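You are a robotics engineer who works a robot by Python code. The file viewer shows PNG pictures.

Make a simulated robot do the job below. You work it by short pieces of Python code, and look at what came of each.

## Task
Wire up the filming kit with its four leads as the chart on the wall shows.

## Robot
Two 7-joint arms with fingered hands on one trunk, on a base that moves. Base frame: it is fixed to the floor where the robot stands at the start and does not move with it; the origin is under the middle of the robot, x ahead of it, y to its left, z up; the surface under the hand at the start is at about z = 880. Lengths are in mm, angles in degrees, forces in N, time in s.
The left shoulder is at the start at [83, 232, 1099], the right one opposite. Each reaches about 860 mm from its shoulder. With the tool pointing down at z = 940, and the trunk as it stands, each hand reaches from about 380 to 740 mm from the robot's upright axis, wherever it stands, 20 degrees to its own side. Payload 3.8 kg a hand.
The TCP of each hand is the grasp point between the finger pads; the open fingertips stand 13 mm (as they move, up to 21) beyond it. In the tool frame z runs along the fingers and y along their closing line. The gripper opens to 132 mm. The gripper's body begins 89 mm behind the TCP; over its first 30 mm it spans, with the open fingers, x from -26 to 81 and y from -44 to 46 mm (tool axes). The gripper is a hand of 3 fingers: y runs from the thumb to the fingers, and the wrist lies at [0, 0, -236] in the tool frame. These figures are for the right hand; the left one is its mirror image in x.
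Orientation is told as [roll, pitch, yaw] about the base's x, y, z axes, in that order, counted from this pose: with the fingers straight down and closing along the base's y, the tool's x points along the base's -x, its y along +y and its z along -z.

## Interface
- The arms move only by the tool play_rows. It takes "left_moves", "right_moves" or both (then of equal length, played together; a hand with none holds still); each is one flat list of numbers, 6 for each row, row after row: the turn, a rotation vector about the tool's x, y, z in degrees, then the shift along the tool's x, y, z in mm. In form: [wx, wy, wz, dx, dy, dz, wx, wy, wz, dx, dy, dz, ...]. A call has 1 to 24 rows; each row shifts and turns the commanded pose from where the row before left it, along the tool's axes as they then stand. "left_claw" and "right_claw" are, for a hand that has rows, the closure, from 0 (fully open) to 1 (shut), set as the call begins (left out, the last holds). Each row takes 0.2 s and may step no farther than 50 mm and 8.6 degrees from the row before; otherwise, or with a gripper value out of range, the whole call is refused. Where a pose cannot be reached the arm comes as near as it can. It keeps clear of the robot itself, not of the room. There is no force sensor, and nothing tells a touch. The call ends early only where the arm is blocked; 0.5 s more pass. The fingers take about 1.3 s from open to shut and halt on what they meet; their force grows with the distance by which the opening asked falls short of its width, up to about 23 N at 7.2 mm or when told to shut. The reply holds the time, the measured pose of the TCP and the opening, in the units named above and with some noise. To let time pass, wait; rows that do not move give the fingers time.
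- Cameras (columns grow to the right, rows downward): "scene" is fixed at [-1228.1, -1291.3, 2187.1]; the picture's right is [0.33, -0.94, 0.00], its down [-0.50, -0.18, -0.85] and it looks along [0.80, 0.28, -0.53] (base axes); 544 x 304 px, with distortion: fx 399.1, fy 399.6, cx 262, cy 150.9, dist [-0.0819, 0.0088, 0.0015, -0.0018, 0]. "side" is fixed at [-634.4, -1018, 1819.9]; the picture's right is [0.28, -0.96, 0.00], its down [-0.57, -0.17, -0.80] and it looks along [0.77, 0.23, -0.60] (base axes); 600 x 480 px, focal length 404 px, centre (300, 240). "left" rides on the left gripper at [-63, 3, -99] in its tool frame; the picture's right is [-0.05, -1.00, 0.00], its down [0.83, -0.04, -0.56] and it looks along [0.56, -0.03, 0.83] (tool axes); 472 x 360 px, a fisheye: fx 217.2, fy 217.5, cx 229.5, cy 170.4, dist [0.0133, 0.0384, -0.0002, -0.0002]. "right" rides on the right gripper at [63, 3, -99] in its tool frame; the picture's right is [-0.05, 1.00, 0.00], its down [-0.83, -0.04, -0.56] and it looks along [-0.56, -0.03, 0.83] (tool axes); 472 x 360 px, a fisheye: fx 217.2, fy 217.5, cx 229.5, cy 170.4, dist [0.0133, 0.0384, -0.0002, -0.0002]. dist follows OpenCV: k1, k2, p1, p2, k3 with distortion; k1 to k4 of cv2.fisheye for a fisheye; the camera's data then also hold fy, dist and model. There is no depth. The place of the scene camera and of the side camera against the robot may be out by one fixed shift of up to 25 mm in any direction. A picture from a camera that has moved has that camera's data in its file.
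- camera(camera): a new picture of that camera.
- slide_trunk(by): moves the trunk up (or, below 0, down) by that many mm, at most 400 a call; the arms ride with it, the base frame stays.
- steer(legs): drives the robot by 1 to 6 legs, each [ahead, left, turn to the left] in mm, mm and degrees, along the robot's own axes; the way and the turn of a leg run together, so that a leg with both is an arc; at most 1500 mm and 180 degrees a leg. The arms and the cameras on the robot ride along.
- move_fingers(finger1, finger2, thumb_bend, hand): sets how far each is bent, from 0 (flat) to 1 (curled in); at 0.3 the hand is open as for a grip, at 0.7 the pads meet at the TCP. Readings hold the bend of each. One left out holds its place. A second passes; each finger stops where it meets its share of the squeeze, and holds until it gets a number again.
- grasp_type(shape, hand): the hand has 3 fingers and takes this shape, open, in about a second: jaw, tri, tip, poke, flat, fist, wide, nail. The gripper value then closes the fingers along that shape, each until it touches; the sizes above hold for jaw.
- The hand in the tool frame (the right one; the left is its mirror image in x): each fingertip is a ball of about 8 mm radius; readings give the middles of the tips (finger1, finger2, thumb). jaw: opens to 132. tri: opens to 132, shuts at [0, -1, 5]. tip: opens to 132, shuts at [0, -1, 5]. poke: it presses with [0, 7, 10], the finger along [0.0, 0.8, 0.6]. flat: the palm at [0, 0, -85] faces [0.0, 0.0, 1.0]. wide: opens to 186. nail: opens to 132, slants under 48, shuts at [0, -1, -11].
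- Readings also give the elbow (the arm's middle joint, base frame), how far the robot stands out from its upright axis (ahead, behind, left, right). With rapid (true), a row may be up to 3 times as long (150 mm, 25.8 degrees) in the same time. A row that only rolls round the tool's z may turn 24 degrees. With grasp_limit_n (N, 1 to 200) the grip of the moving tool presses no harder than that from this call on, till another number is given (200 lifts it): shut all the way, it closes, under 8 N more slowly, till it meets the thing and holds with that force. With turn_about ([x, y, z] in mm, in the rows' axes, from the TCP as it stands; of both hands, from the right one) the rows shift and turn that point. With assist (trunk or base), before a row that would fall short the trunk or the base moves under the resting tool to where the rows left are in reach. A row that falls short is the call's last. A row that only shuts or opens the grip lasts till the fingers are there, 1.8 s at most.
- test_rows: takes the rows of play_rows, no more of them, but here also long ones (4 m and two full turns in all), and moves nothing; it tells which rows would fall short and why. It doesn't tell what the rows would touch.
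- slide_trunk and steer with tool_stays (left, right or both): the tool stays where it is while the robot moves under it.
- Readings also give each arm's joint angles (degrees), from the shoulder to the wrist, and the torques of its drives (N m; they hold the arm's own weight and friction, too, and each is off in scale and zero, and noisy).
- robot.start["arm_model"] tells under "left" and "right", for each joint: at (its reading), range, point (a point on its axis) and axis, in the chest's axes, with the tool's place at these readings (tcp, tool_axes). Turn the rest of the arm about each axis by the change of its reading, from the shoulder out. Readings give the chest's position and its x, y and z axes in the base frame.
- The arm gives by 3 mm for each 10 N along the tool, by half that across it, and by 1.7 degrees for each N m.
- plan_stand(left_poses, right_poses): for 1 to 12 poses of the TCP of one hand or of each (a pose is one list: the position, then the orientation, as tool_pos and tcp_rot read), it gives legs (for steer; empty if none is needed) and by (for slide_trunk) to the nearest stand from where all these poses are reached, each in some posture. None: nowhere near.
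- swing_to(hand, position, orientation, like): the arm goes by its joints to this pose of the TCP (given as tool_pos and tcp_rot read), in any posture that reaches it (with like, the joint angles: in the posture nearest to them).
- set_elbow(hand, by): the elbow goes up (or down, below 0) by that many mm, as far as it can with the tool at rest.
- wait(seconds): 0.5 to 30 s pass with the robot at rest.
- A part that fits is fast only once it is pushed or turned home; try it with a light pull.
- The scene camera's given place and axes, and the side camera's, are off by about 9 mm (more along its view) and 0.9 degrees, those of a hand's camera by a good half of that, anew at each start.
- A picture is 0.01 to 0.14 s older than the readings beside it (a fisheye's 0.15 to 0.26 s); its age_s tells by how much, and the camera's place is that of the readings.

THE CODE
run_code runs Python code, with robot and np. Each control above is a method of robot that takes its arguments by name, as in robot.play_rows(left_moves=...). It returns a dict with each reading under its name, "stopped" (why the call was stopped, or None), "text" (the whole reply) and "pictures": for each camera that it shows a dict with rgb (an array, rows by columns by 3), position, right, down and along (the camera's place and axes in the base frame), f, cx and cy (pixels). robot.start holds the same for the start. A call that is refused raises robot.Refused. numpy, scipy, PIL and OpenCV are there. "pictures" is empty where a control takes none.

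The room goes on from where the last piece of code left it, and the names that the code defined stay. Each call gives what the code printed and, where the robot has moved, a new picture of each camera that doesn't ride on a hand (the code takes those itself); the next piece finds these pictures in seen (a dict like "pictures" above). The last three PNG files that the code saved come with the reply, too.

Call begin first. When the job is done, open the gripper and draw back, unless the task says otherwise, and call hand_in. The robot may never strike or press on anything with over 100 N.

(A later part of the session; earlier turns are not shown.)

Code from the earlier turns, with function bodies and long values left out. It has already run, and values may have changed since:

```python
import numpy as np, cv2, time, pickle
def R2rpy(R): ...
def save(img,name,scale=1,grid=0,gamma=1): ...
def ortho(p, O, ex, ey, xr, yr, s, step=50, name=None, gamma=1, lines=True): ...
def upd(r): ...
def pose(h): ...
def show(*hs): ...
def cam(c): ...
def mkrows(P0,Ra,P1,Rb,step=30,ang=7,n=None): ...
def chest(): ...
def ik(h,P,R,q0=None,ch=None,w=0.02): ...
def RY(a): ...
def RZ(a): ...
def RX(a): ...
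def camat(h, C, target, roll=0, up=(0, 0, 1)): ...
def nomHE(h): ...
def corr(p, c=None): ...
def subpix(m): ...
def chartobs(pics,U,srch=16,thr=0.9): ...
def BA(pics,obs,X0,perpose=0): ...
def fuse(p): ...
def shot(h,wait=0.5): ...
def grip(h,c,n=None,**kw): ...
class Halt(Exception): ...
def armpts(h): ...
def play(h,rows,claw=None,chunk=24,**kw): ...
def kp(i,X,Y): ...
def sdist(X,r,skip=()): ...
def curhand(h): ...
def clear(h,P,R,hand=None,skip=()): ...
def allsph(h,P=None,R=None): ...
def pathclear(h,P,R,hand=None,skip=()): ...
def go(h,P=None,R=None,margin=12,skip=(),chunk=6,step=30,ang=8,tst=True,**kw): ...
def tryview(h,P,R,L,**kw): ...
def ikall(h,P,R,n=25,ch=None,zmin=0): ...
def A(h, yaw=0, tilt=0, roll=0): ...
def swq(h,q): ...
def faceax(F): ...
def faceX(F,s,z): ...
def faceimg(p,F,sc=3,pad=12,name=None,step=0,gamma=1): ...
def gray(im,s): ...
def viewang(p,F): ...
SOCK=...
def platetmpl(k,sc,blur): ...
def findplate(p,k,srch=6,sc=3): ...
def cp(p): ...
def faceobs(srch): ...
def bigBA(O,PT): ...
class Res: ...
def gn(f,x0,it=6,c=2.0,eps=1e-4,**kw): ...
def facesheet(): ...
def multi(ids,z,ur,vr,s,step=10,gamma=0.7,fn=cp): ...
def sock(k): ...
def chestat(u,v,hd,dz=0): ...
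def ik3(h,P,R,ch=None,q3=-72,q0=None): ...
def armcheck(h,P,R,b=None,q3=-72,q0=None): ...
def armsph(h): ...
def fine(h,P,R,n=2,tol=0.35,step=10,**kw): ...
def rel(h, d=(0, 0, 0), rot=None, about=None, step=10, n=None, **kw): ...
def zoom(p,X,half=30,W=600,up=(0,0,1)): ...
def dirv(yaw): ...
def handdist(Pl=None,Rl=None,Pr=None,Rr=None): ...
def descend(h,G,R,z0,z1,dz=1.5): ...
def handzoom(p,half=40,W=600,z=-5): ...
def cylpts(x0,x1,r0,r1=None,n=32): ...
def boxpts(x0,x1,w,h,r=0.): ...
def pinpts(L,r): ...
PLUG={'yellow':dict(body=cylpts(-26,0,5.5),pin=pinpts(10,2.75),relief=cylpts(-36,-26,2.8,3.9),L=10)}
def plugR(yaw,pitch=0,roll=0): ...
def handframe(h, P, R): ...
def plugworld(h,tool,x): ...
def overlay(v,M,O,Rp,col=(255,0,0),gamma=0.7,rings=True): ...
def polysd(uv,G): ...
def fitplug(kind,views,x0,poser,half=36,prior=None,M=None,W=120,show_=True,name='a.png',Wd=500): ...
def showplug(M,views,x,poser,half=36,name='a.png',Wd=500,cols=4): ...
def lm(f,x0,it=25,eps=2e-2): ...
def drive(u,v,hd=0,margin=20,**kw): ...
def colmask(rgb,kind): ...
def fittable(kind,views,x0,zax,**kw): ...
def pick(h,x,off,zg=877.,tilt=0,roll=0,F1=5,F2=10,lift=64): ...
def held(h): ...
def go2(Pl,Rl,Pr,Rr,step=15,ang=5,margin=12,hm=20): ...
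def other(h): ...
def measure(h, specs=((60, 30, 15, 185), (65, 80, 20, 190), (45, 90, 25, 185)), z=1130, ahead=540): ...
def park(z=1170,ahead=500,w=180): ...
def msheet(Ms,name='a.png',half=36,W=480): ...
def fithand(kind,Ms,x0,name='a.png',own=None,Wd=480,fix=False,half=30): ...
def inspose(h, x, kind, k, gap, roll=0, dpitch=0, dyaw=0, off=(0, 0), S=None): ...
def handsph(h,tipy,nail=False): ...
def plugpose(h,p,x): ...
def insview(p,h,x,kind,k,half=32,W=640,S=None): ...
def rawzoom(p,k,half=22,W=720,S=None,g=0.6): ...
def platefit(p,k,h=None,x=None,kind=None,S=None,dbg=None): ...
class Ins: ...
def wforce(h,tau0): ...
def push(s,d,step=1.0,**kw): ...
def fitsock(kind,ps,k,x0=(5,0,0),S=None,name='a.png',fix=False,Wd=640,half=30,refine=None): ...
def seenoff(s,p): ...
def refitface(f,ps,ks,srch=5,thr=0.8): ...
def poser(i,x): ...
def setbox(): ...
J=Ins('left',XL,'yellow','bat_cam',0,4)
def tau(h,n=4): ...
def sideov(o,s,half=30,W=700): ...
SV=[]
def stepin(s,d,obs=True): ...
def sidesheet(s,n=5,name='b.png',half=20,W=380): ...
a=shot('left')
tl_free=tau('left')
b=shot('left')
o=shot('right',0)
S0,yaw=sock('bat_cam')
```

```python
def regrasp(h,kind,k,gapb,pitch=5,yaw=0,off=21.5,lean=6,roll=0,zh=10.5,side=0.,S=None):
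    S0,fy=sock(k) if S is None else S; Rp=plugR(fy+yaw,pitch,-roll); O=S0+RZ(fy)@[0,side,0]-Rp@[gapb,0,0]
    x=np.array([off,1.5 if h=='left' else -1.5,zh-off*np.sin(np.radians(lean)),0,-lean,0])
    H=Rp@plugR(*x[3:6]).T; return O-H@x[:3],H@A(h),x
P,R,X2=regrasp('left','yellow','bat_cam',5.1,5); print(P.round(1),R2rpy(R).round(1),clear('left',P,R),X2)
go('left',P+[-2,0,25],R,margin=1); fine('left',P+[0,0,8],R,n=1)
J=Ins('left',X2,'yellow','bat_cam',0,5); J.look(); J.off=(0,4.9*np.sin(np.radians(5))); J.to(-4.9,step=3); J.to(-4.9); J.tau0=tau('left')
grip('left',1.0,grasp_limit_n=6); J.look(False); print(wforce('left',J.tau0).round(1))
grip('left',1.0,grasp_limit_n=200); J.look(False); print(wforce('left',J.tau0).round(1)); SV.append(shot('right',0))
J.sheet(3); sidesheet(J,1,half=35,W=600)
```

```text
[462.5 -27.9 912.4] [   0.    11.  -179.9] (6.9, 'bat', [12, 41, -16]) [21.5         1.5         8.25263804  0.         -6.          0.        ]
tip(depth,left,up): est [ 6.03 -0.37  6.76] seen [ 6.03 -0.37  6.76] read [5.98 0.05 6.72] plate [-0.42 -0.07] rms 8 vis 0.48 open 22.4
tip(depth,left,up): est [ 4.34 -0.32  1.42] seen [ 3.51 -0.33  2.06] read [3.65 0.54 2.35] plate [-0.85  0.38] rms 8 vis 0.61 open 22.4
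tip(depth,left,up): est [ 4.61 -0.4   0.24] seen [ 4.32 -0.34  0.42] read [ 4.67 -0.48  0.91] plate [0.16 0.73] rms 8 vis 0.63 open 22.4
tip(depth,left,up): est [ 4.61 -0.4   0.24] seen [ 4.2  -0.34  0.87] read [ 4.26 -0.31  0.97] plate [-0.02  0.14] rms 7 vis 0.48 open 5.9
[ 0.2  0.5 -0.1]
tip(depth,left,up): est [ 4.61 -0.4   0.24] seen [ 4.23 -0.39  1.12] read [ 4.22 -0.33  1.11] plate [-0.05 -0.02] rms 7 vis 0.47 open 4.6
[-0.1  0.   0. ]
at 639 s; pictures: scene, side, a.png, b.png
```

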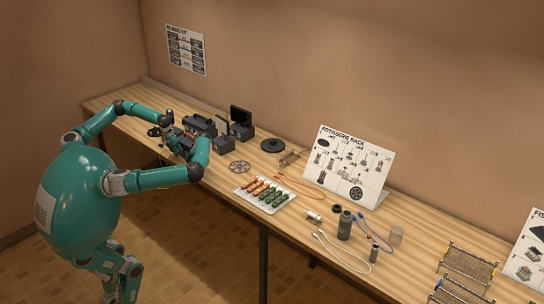

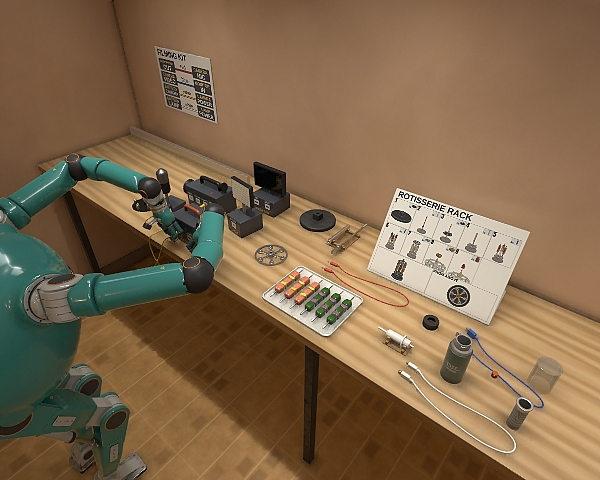

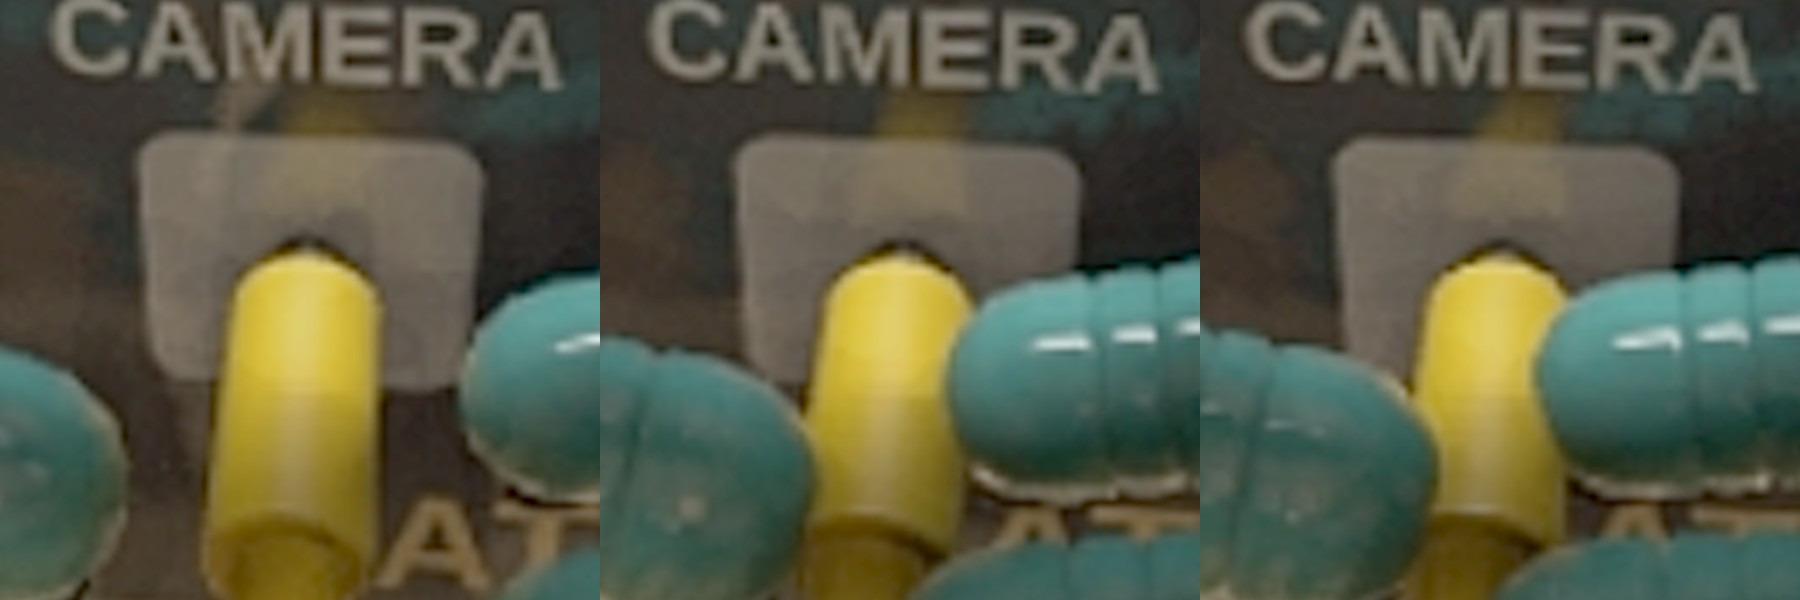

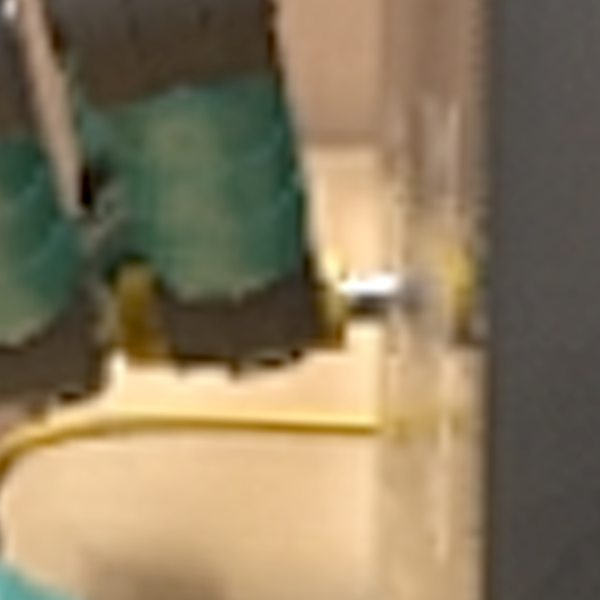

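```python
def turn(s,pitch=0,yaw=0,look=True):
    S0,fy=s.S; Q=RZ(fy)@RZ(yaw)@RY(-pitch)@RZ(fy).T; P=S0+Q@(s.P-S0); R=Q@s.R
    play(s.h,mkrows(s.P,s.R,P,R,1.0,1.0)); s.P,s.R=P,R
    if look: s.look(False); print('   force',wforce(s.h,s.tau0).round(1))
Ins.turn=turn
def nudge(s,d,n=2):
    D=RZ(s.S[1])@np.asarray(d,float); play(s.h,mkrows(s.P,s.R,s.P+D,s.R,1.0,2)); s.P=s.P+D
    f=[wforce(s.h,s.tau0)]
    for i in range(n-1): upd(robot.wait(seconds=0.5)); f.append(wforce(s.h,s.tau0))
    return RZ(s.S[1]).T@np.mean(f,0)
Ins.nudge=nudge
J.turn(-5); SV.append(shot('right',0))
for d in [(0,0,1.5),(0,0,-1.5),(0,0,-1.5),(0,0,1.5),(0,1.5,0),(0,-1.5,0),(0,-1.5,0),(0,-1.5,0),(0,3,0)]: print(d,J.nudge(d).round(1))
J.look(False); SV.append(shot('right',0)); J.sheet(3); sidesheet(J,3,half=35,W=600)
```

```text
tip(depth,left,up): est [ 4.61 -0.4  -0.16] seen [ 4.62 -0.26 -0.15] read [ 4.83 -0.13  0.12] plate [-0.11  0.44] rms 7 vis 0.48 open 4.5
   force [-0.5  0.4 -0.9]
(0, 0, 1.5) [2.4 0.5 1.3]
(0, 0, -1.5) [1.9 1.  0.4]
(0, 0, -1.5) [ 0.4  0.7 -2. ]
(0, 0, 1.5) [-0.3  0.7  0.8]
(0, 1.5, 0) [-0.5  2.9  0. ]
(0, -1.5, 0) [-0.4  1.6 -0.1]
(0, -1.5, 0) [-0.2 -0.9  0.3]
(0, -1.5, 0) [-0.1 -1.9  0.4]
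(0, 3, 0) [ 0.9  1.8 -0. ]
tip(depth,left,up): est [ 4.61 -0.4  -0.16] seen [ 4.72 -0.41  0.17] read [ 5.37 -0.4   0.97] plate [0.03 1.33] rms 7 vis 0.44 open 3.9
at 652 s; pictures: scene, side, a.png, b.png
```

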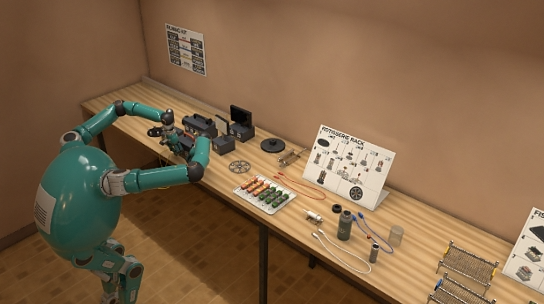

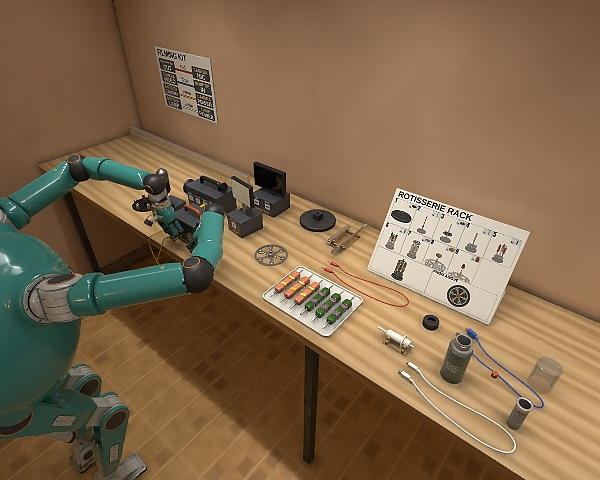

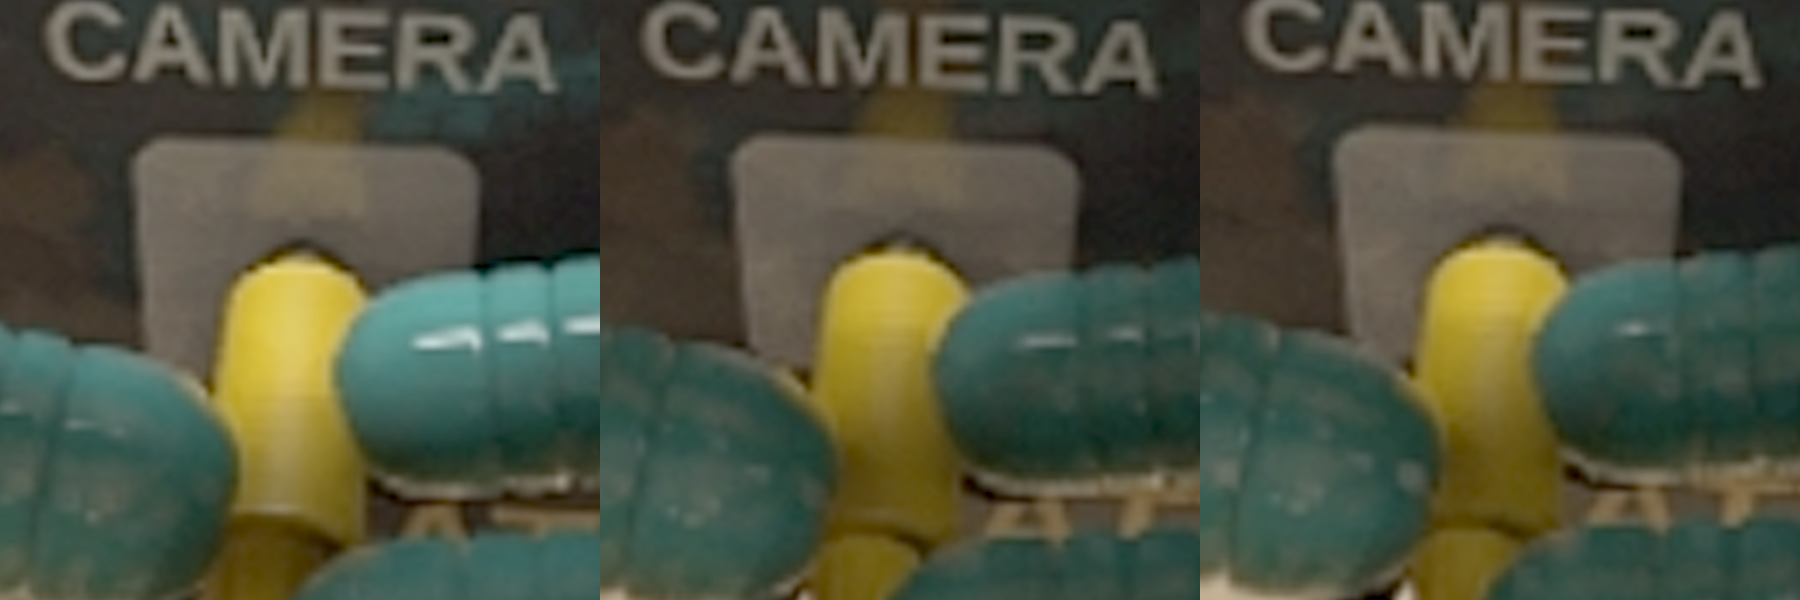

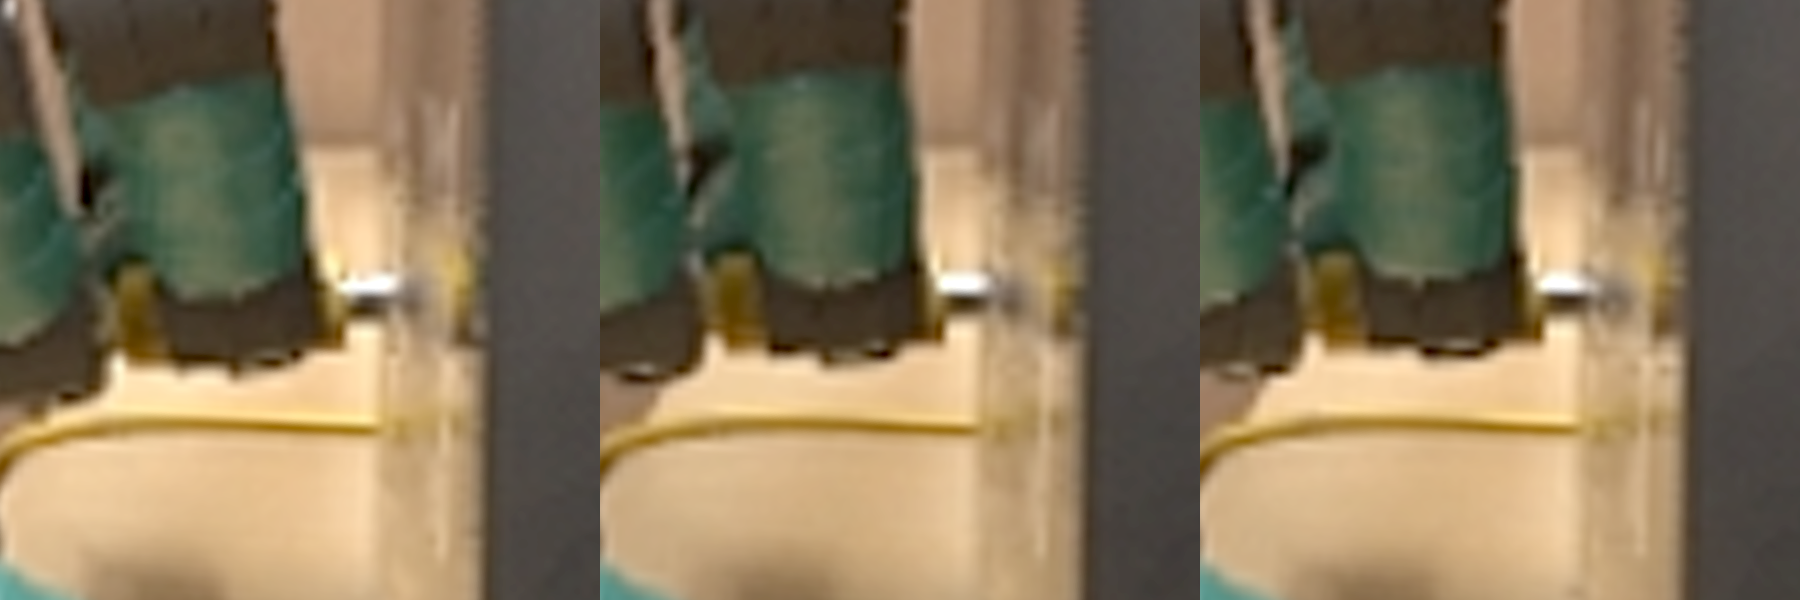

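```python
def admit(s,dx,n,Fmax=13,obs=True,gain=0.45):
    f=s.nudge((0,0,0)) if not hasattr(s,'f') else s.f
    for i in range(n):
        d=(dx if f[0]<Fmax else 0,float(np.clip(-gain*f[1],-.6,.6)),float(np.clip(-gain*f[2],-.6,.6)))
        f=s.nudge(d); s.f=f; s.look(False); print('   step',np.round(d,2),'F',f.round(1))
        if obs: SV.append(fuse(cam(other(s.h))))
J.f=J.nudge((0,-0.8,0)); admit(J,1.6,6)
J.sheet(6,W=320,half=20); sidesheet(J,6,W=320)
```

```text
tip(depth,left,up): est [ 6.21 -1.8  -0.31] seen [ 4.89 -0.69 -0.16] read [ 5.52 -0.68  0.62] plate [0.04 1.29] rms 7 vis 0.45 open 3.9
   step [ 1.6  -0.6  -0.15] F [ 3.3  0.6 -1.3]
tip(depth,left,up): est [ 7.81 -2.08  0.28] seen [ 4.8  -1.03  0.61] read [ 4.88 -1.16  0.69] plate [0.14 0.13] rms 6 vis 0.47 open 3.9
   step [ 1.6  -0.29  0.59] F [6.2 0.3 0.1]
tip(depth,left,up): est [ 9.41 -2.2   0.23] seen [ 6.06 -1.13  0.57] read [ 6.44 -0.22  1.1 ] plate [-0.88  0.85] rms 7 vis 0.41 open 3.9
   step [ 1.6  -0.12 -0.05] F [ 8.7 -0.3  0.6]
tip(depth,left,up): est [11.01 -2.08 -0.03] seen [ 7.09 -1.35 -0.15] read [ 7.05 -0.75 -0.14] plate [-0.6  -0.03] rms 7 vis 0.44 open 3.9
   step [ 1.6   0.13 -0.26] F [11.3 -0.8 -0.7]
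tip(depth,left,up): est [12.61 -1.71  0.3 ] seen [ 9.09 -1.06  0.9 ] read [ 9.15 -1.49  0.92] plate [0.44 0.07] rms 6 vis 0.36 open 3.9
   step [1.6  0.36 0.33] F [ 8.2 -0.4 -0.1]
tip(depth,left,up): est [14.21 -1.54  0.34] seen [10.95 -0.61  0.82] read [11.   -0.66  0.87] plate [0.06 0.1 ] rms 5 vis 0.31 open 3.9
   step [1.6  0.17 0.04] F [9.4 0.4 0.4]
at 663 s; pictures: scene, side, a.png, b.png
```

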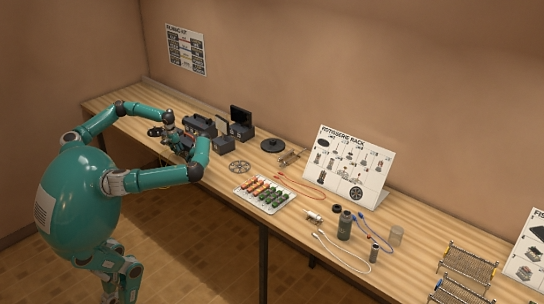

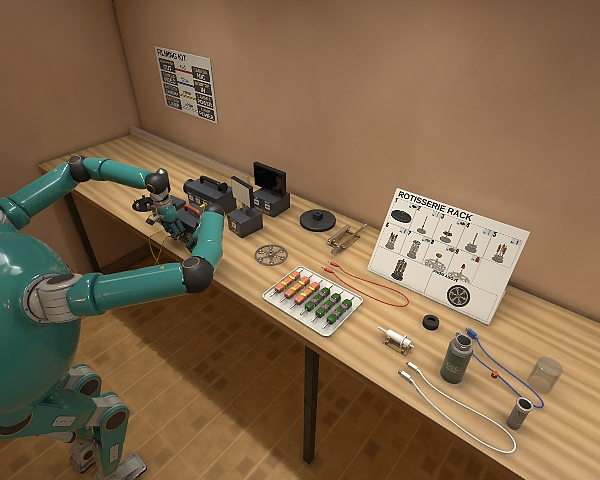

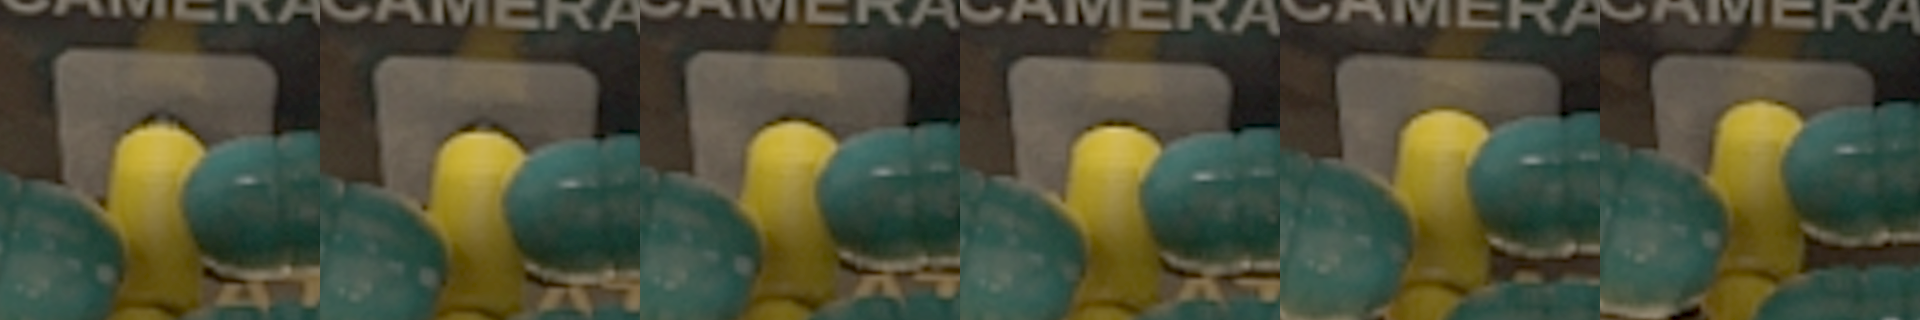

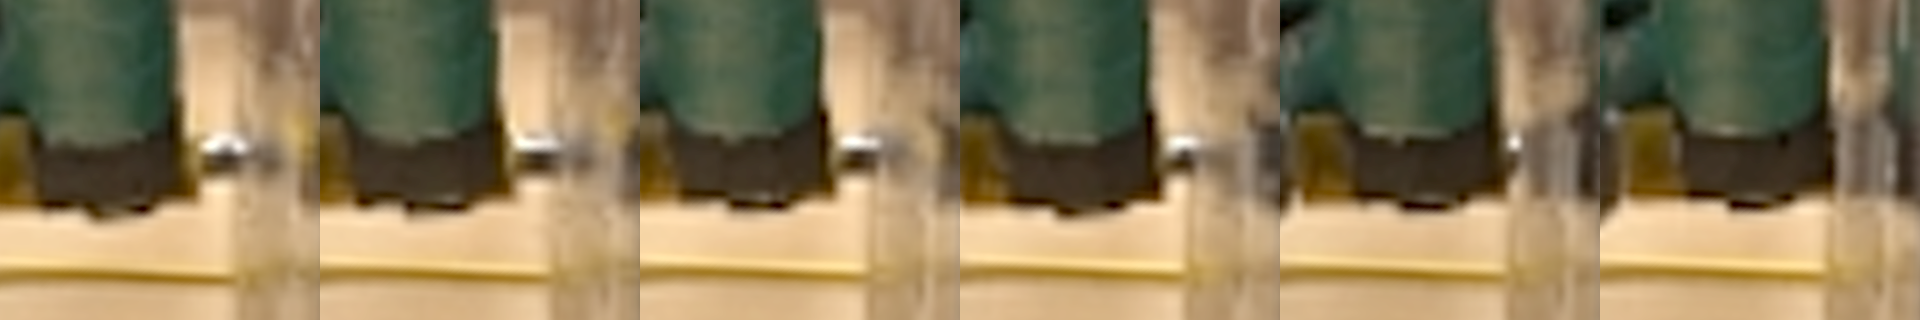

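```python
admit(J,1.2,1)
print('unload',J.nudge((-4,0,0)).round(1)); print('pull',J.nudge((-2,0,0)).round(1)); print('pull',J.nudge((-1,0,0)).round(1)); J.look(False); print('back',J.nudge((2,0,0)).round(1))
grip('left',0.83); rel('left',[-4,0,35],step=5); b=shot('left'); o=shot('right',0)
S0,yaw=sock('bat_cam'); ortho(o,S0,[1,0,0],[0,0,1],(-55,15),(-25,20),14,5,'b.png',0.8,False)
save(rawzoom(b,'bat_cam',35,640),'a.png'); print(platefit(b,'bat_cam','left',X2,'yellow'),findplate(b,'bat_lamp'),SOCK['bat_lamp'])
```

```text
tip(depth,left,up): est [15.41 -1.72  0.14] seen [11.2  -0.73  0.59] read [11.28 -0.76  0.68] plate [0.04 0.16] rms 6 vis 0.31 open 4.0
   step [ 1.2  -0.18 -0.2 ] F [12.5 -1.4 -1.7]
unload [ 3.9  0.4 -1.7]
pull [-1.6 -0.6 -1.7]
pull [-4.2 -0.6 -2.7]
tip(depth,left,up): est [ 8.41 -1.72  0.14] seen [ 9.68 -0.81  0.06] read [ 9.91 -1.02  0.3 ] plate [0.23 0.44] rms 6 vis 0.36 open 4.0
back [-0.5 -1.  -1.9]
(array([-0.53667618,  0.64755585]), 8.632478263513674, 0.3647464153620104) None ('bat', np.float64(32.350420536927906))
at 673 s; pictures: scene, side, b.png, a.png
```

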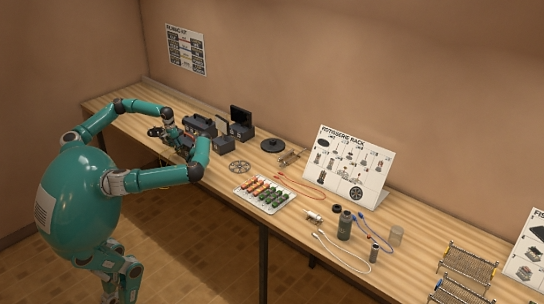

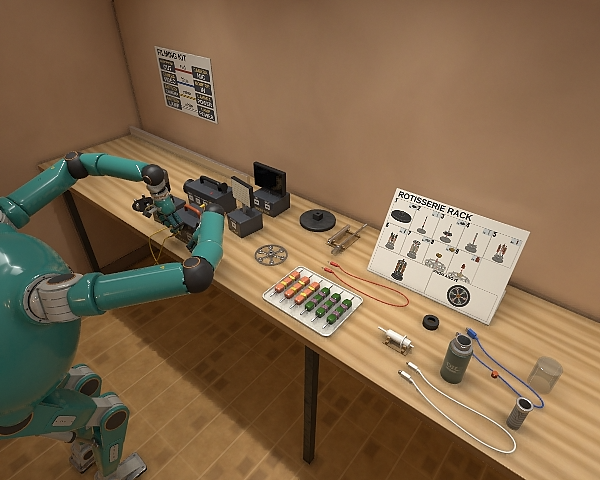

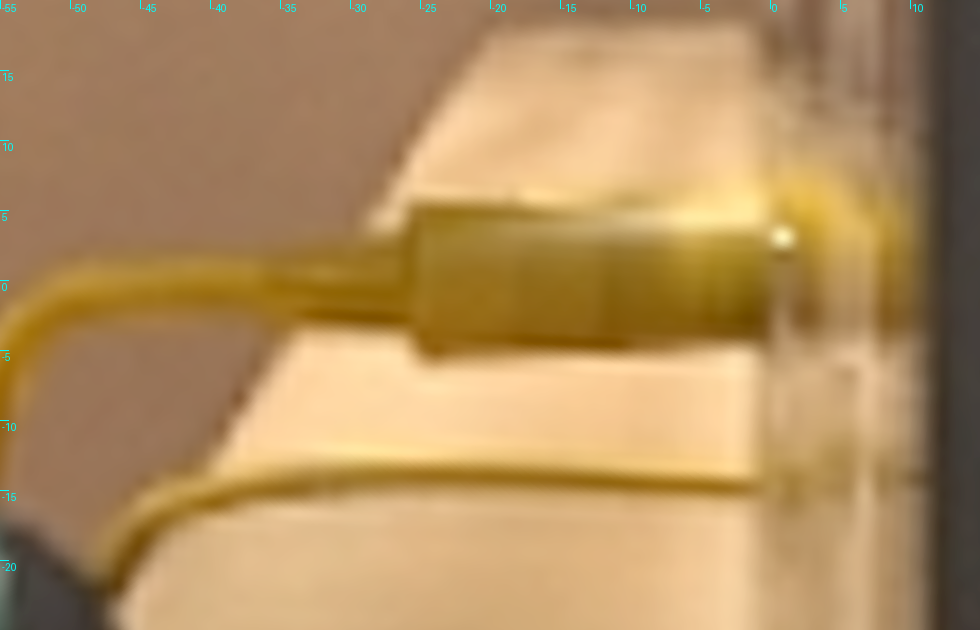

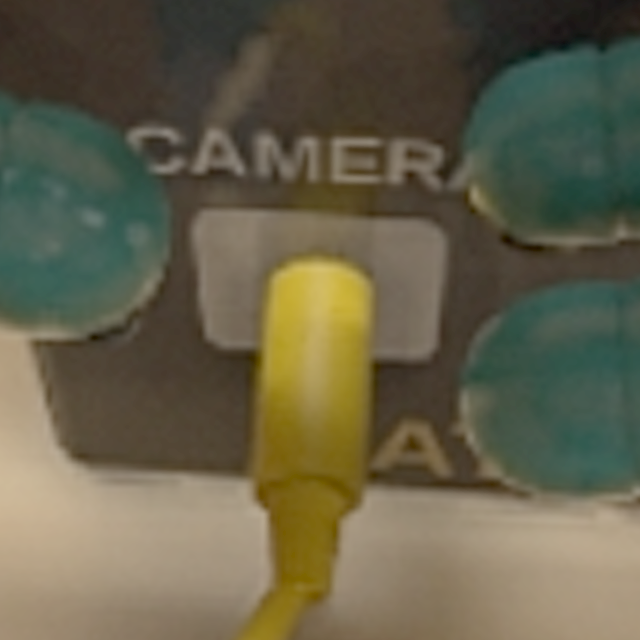

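```python
rel('left',[-20,0,60],step=15); go('left',[380,150,1120],A('left',0,25)); 
go('right',[440,-220,1000],A('right',60,25),margin=8); go('right',[430,-170,1150],A('right',10,15))
upd(robot.grasp_type(shape='nail',hand='right')); grip('right',0.84)
go('left',[330,250,1170],A('left',0,30))
drive(30,60,0); show()
P,R,X2=regrasp('right','yellow','cam_pow',6.3,4.6,-2,lean=4,roll=-8); print(P.round(1),clear('right',P,R),armcheck('right',P,R))
go('right',P+[-5,-15,210],A('right',0,8)); go('right',P+[-3,0,50],R,margin=5); c=shot('right')
print(platefit(c,'cam_pow','right',X2,'yellow')); print(refitface('cam',[c],['cam_ph','cam_vid','cam_mic']) if findplate(c,'cam_ph') and findplate(c,'cam_ph')[2]>0.8 else None)
save(rawzoom(c,'cam_pow',50,800),'a.png')
```

```text
move off by [1.3 3.9 1.1] 0.2
left pos [ 438.9  335.2 1169.8] rpy [  -0.3   29.8 -179.5] open 22.6 q [144, 97, -64, 123, 110, -103, -28] elb [ 214.  578. 1229.]
right pos [ 543.3  -80.6 1150.5] rpy [ -0.1 -14.9  10.6] open 21.1 q [142, 67, -74, 94, 109, -102, -39] elb [ 344. -330. 1259.]
base [32. 60.] 0.1 trunk [-382.0, 100.0] t 688.0
[655.   52.2 912.7] (6.8, 'cam', [-12, 40, -16]) ([116, 39, -72, 71, 90, -83, -31], np.float64(0.0), [438.0, -216.0, 1118.0], 58, 'bath')
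move off by [-2.3 -1.7  0.8] 0.4
move off by [ 3.2  1.4 -0.7] 0.3
(array([0.85283457, 1.19425105]), 13.661307647159882, 0.5842833257333941)
None
at 692 s; pictures: scene, side, a.png
```

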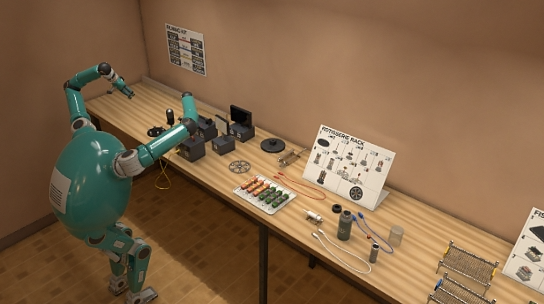

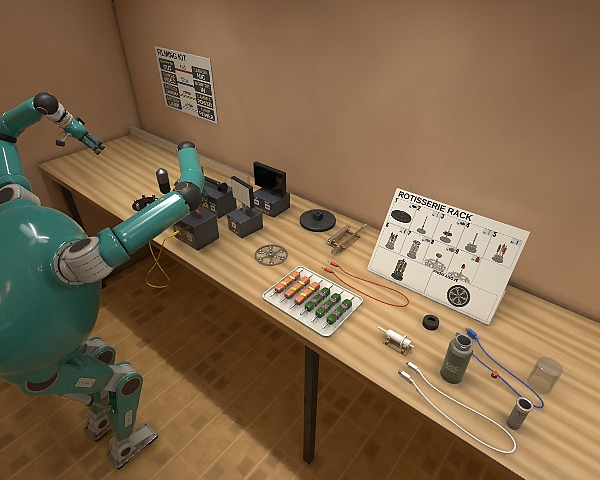

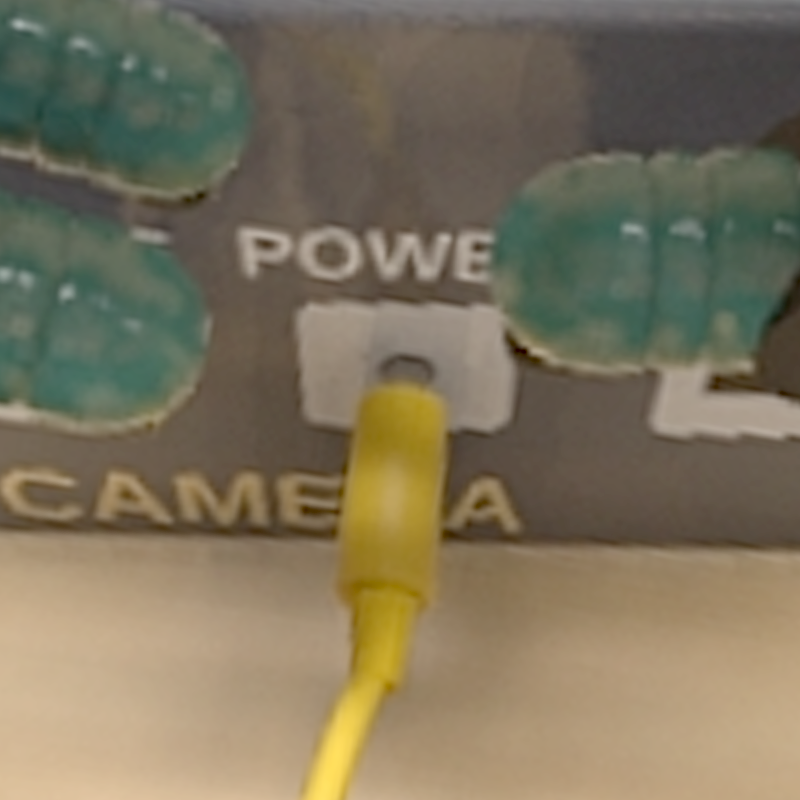

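```python
def fitin(kind,s,ps,x0=(4,0,5),prior=(2,5,1.0),name='b.png',Wd=640):
    S0,yaw=s.S; L=PLUG[kind]['L']; offs=[seenoff(s,p) for p in ps]
    def poser(i,x):
        Rp=plugR(yaw+x[1],x[2]); return S0+offs[i]+[0,0,-0.3]-Rp@[L-x[0],0,0],Rp
    x=fitplug(kind,ps,x0,poser,prior=prior,show_=False); showplug(PLUG[kind],ps,x,poser,30,name,Wd); return x
fine('right',P+[0,0,8],R,n=1,step=6)
I=Ins('right',X2,'yellow','cam_pow',-8,4.6,-2); I.look(); I.off=(-0.1,0.0); I.to(-3.7,step=3); I.to(-3.7)
print(fitin('yellow',I,I.log[-3:],(3.7,-2,5)).round(2))
```

```text
tip(depth,left,up): est [2.67 0.45 8.41] seen [2.67 0.45 8.41] read [2.91 1.31 8.76] plate [-0.85  0.54] rms 7 vis 0.50 open 21.1
tip(depth,left,up): est [ 3.33 -0.33 -0.12] seen [ 3.14 -0.32  0.01] read [ 3.86 -0.04  1.07] plate [-0.26  1.56] rms 8 vis 0.64 open 21.1
tip(depth,left,up): est [ 3.5  -0.41  0.01] seen [ 3.22 -0.41  0.25] read [ 3.89 -0.09  1.23] plate [-0.29  1.44] rms 8 vis 0.64 open 21.1
[ 3.13 -3.34  3.6 ]
at 697 s; pictures: scene, side, b.png
```

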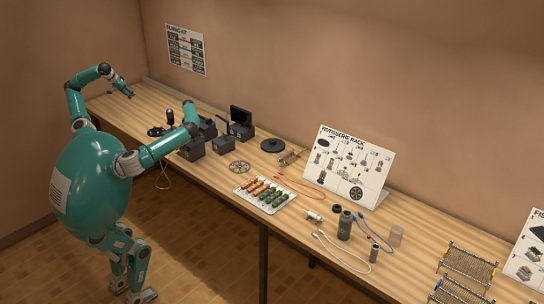

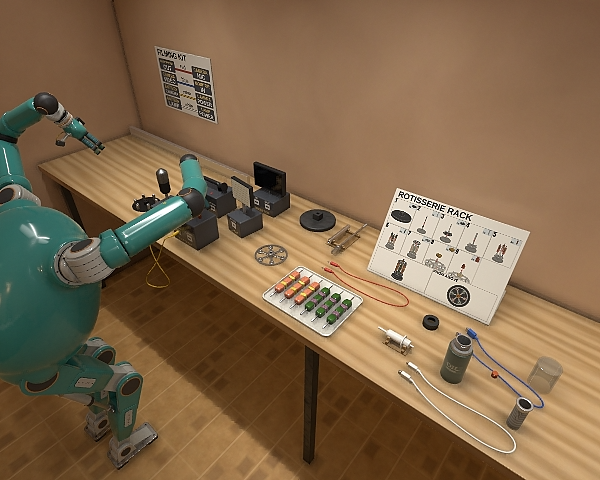

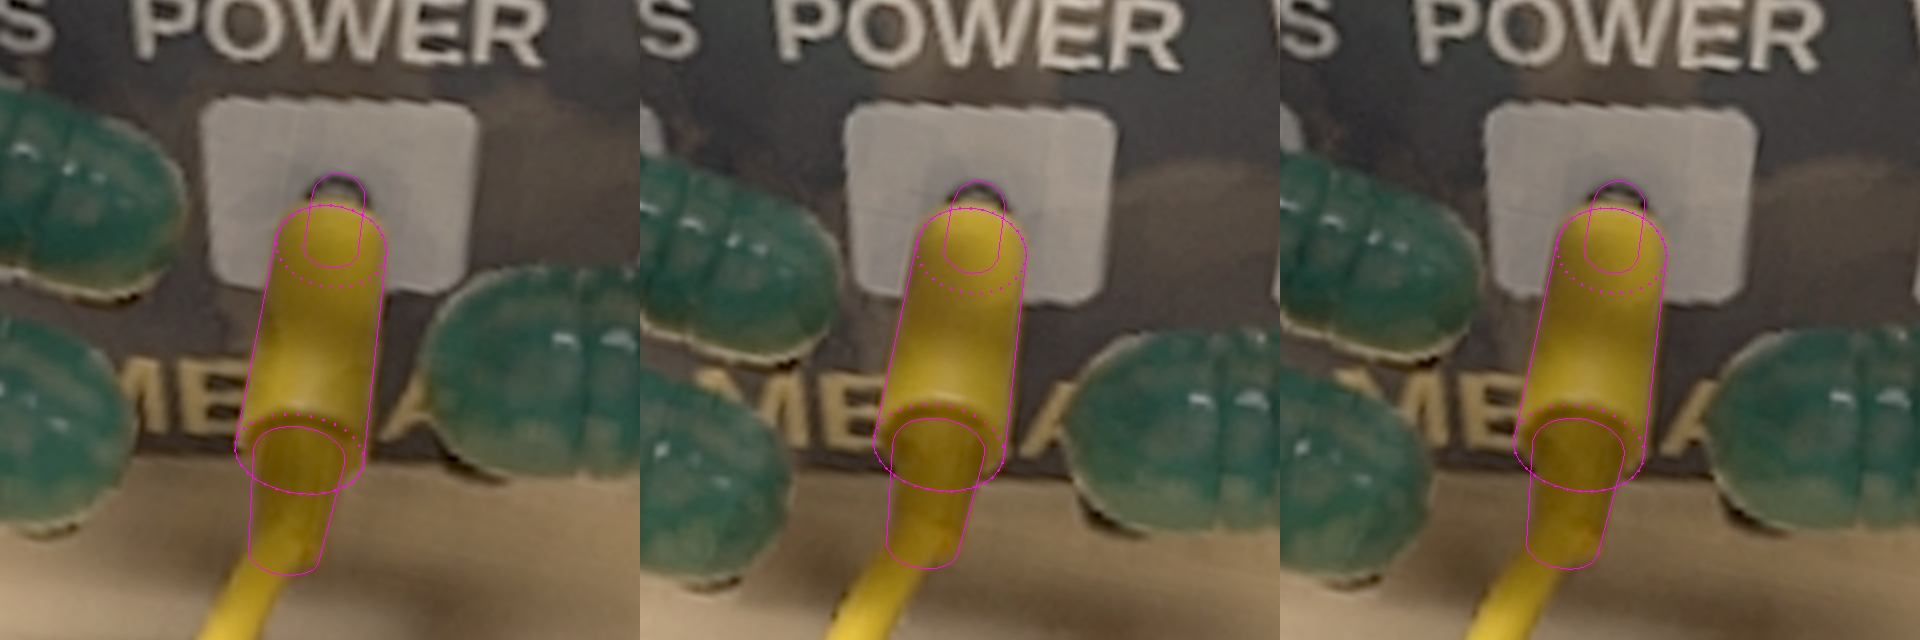

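```python
I.dyaw=-3.3; I.dpitch=3.8; I.off=(-0.2,-0.1); I.to(-3.0); I.tau0=tau('right')
grip('right',1.0,grasp_limit_n=6); print(wforce('right',I.tau0).round(1)); grip('right',1.0,grasp_limit_n=200); I.look(False); print(wforce('right',I.tau0).round(1))
I.turn(-3.8,3.3); admit(I,0,1,obs=False); admit(I,1.6,5,Fmax=11.5,obs=False)
I.sheet(6,W=320,half=22)
```

```text
tip(depth,left,up): est [2.88 0.07 0.32] seen [2.06 0.12 0.93] read [ 2.79 -0.91  1.91] plate [1.05 1.5 ] rms 7 vis 0.63 open 21.1
[ 0.1 -0.   0. ]
tip(depth,left,up): est [2.88 0.07 0.32] seen [1.97 0.57 1.46] read [ 2.4  -0.51  2.04] plate [1.09 0.88] rms 8 vis 0.48 open 2.1
[ 0.7 -0.6 -1.1]
tip(depth,left,up): est [2.89 0.23 0.13] seen [2.44 1.03 0.16] read [ 2.26  0.1  -0.15] plate [ 0.92 -0.45] rms 8 vis 0.56 open 2.1
   force [ 1.1 -0.8 -1.9]
tip(depth,left,up): est [2.89 0.76 0.73] seen [2.02 1.03 0.95] read [2.08 0.76 1.  ] plate [0.28 0.1 ] rms 8 vis 0.53 open 1.8
   step [0.   0.53 0.6 ] F [-0.1 -0.9 -1.3]
tip(depth,left,up): est [4.49 1.15 1.3 ] seen [2.71 1.81 0.65] read [2.79 1.74 0.75] plate [0.07 0.17] rms 8 vis 0.53 open 1.6
   step [1.6  0.39 0.57] F [ 4.4  0.6 -0.2]
tip(depth,left,up): est [6.09 0.87 1.39] seen [2.8  1.52 1.31] read [3.15 1.34 1.72] plate [0.2 0.7] rms 7 vis 0.49 open 1.6
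   step [ 1.6  -0.29  0.1 ] F [ 5.8  0.2 -0.4]
tip(depth,left,up): est [7.69 0.77 1.57] seen [3.9  1.56 1.89] read [4.34 0.97 2.37] plate [0.62 0.85] rms 8 vis 0.43 open 0.9
   step [ 1.6  -0.1   0.18] F [8.4 0.6 0.6]
tip(depth,left,up): est [9.29 0.5  1.3 ] seen [4.63 1.55 1.64] read [4.87 1.85 1.95] plate [-0.29  0.51] rms 8 vis 0.44 open 0.9
   step [ 1.6  -0.27 -0.27] F [ 9.7  0.6 -0.3]
tip(depth,left,up): est [10.89  0.23  1.45] seen [6.62 1.69 1.14] read [7.1  1.25 1.66] plate [0.47 0.94] rms 7 vis 0.38 open 0.9
   step [ 1.6  -0.27  0.15] F [12.1  1.4 -0.2]
at 716 s; pictures: scene, side, a.png
```

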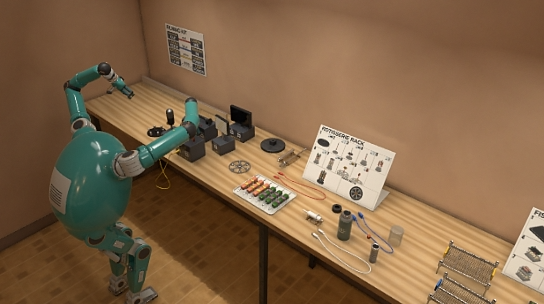

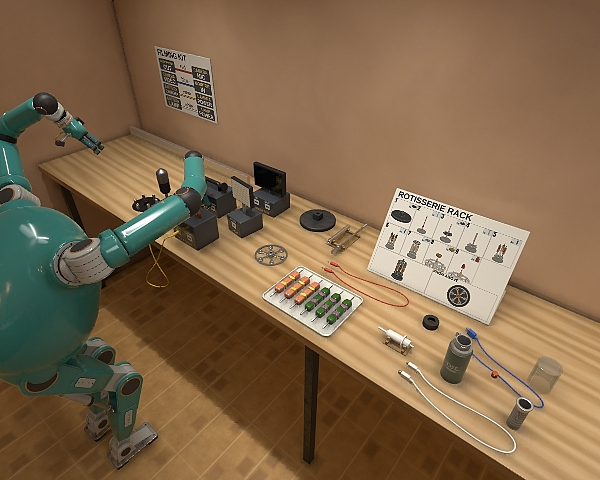

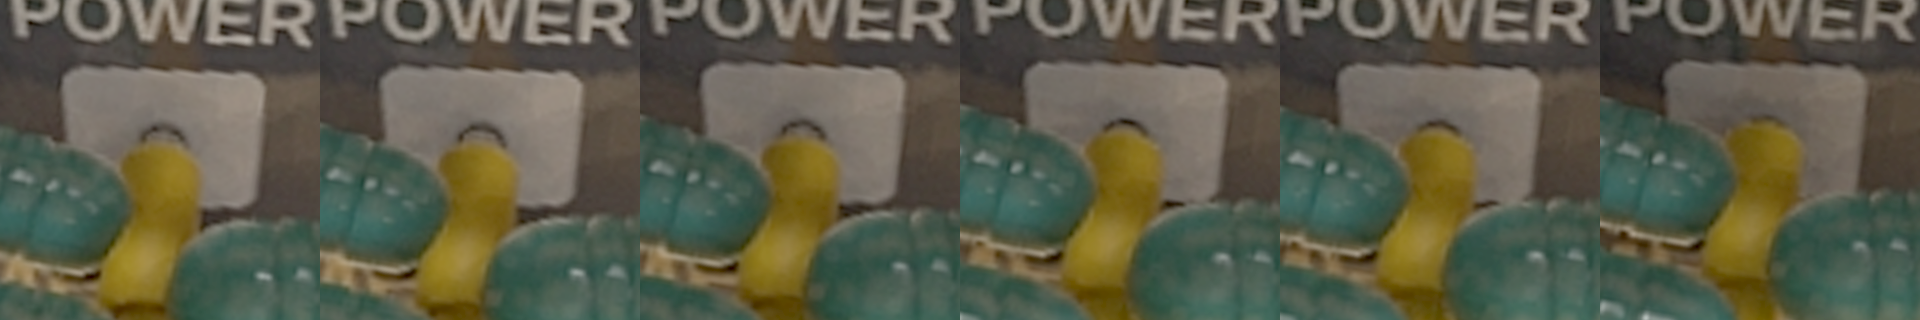

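```python
admit(I,1.0,4,Fmax=13.3,obs=False)
I.sheet(5,W=380,half=22)
```

```text
tip(depth,left,up): est [11.89 -0.37  1.52] seen [7.23 1.6  1.98] read [7.13 1.67 1.86] plate [-0.07 -0.2 ] rms 8 vis 0.38 open 0.9
   step [ 1.   -0.6   0.07] F [ 9.   0.3 -0.4]
tip(depth,left,up): est [12.89 -0.52  1.69] seen [8.73 1.09 2.41] read [8.83 1.01 2.52] plate [0.08 0.2 ] rms 8 vis 0.31 open 0.9
   step [ 1.   -0.15  0.17] F [ 8.8 -0.3 -0.7]
tip(depth,left,up): est [13.89 -0.37  2.02] seen [8.82 1.2  2.59] read [8.89 1.14 2.66] plate [0.06 0.14] rms 9 vis 0.30 open 0.9
   step [1.   0.15 0.33] F [10.4  0.1  0.2]
tip(depth,left,up): est [14.89 -0.42  1.95] seen [9.19 1.14 2.75] read [9.35 0.02 2.83] plate [1.13 0.22] rms 8 vis 0.27 open 0.9
   step [ 1.   -0.05 -0.07] F [14.   1.1 -0.2]
at 722 s; pictures: scene, side, a.png
```

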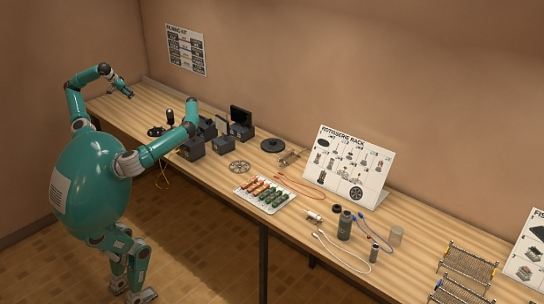

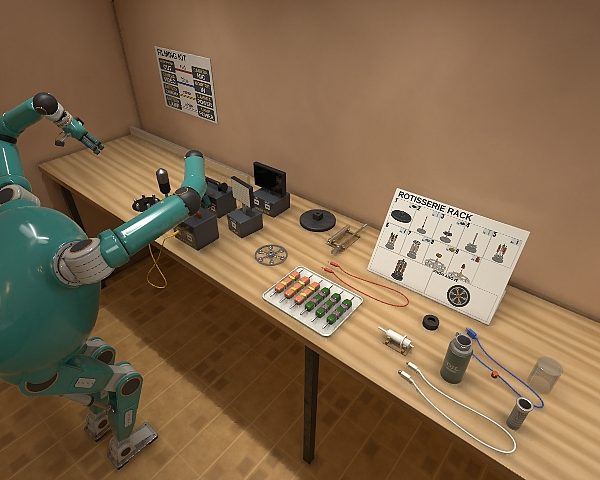

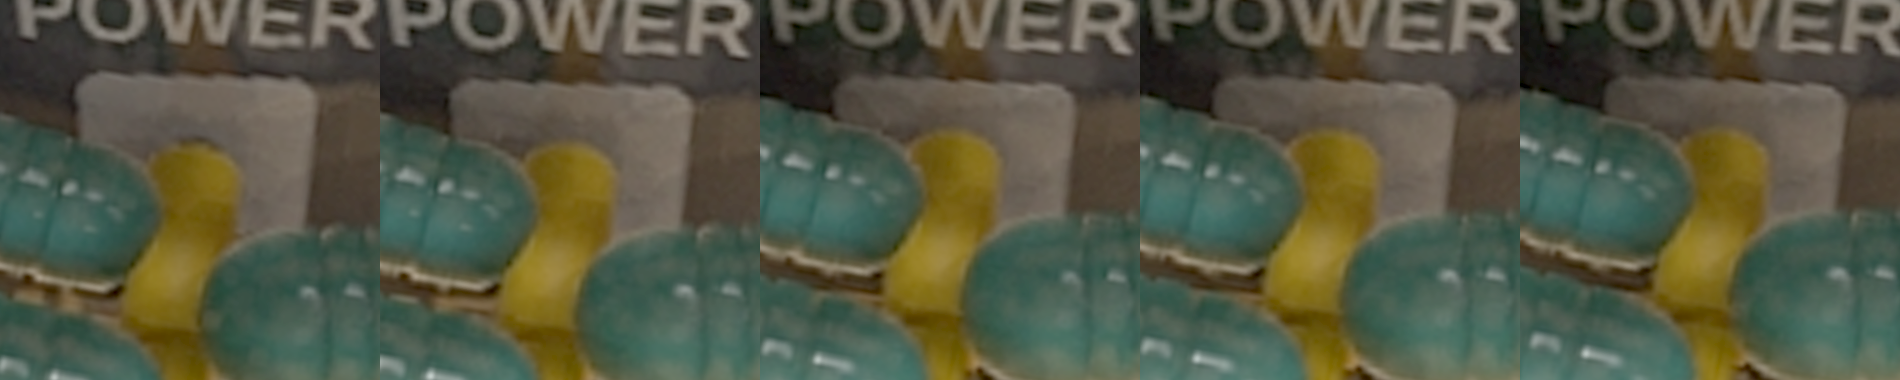

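```python
def finish(s,back=4.5,op=0.84,up=40,pull=4):
    f=s.nudge((-back,0,0)); print('unload',f.round(1)); tot=0
    while f[0]>-pull+1 and tot<6: f=s.nudge((-1,0,0)); tot+=1; print('pull',f.round(1))
    s.look(False); f=s.nudge((min(-f[0]/2.2,3),0,0)); print('back',f.round(1))
    grip(s.h,op); P,R=pose(s.h); rel(s.h,-dirv(s.S[1])*2-R[:,2]*up,step=5); return shot(s.h)
b=finish(I); rel('right',[-3,-10,55],step=10); c=shot('right')
go('right',[650,0,1075],A('right',40,0),margin=8); go('right',[650,-45,1080],A('right',80,0),margin=8); d=shot('right')
save(np.hstack([rawzoom(p,'cam_pow',40,640) for p in (b,c,d)]),'a.png')
```

```text
unload [ 4.9 -0.  -1.6]
pull [ 2.  -0.6 -1.8]
pull [-1.6 -1.7 -1. ]
pull [-2.4 -1.7 -2.1]
pull [-3.7 -1.1 -2.1]
tip(depth,left,up): est [ 6.39 -0.42  1.95] seen [8.42 0.69 2.69] read [ 8.43 -0.03  2.64] plate [ 0.72 -0.04] rms 8 vis 0.30 open 0.8
back [-0.9 -0.8 -0.5]
at 738 s; pictures: scene, side, a.png
```

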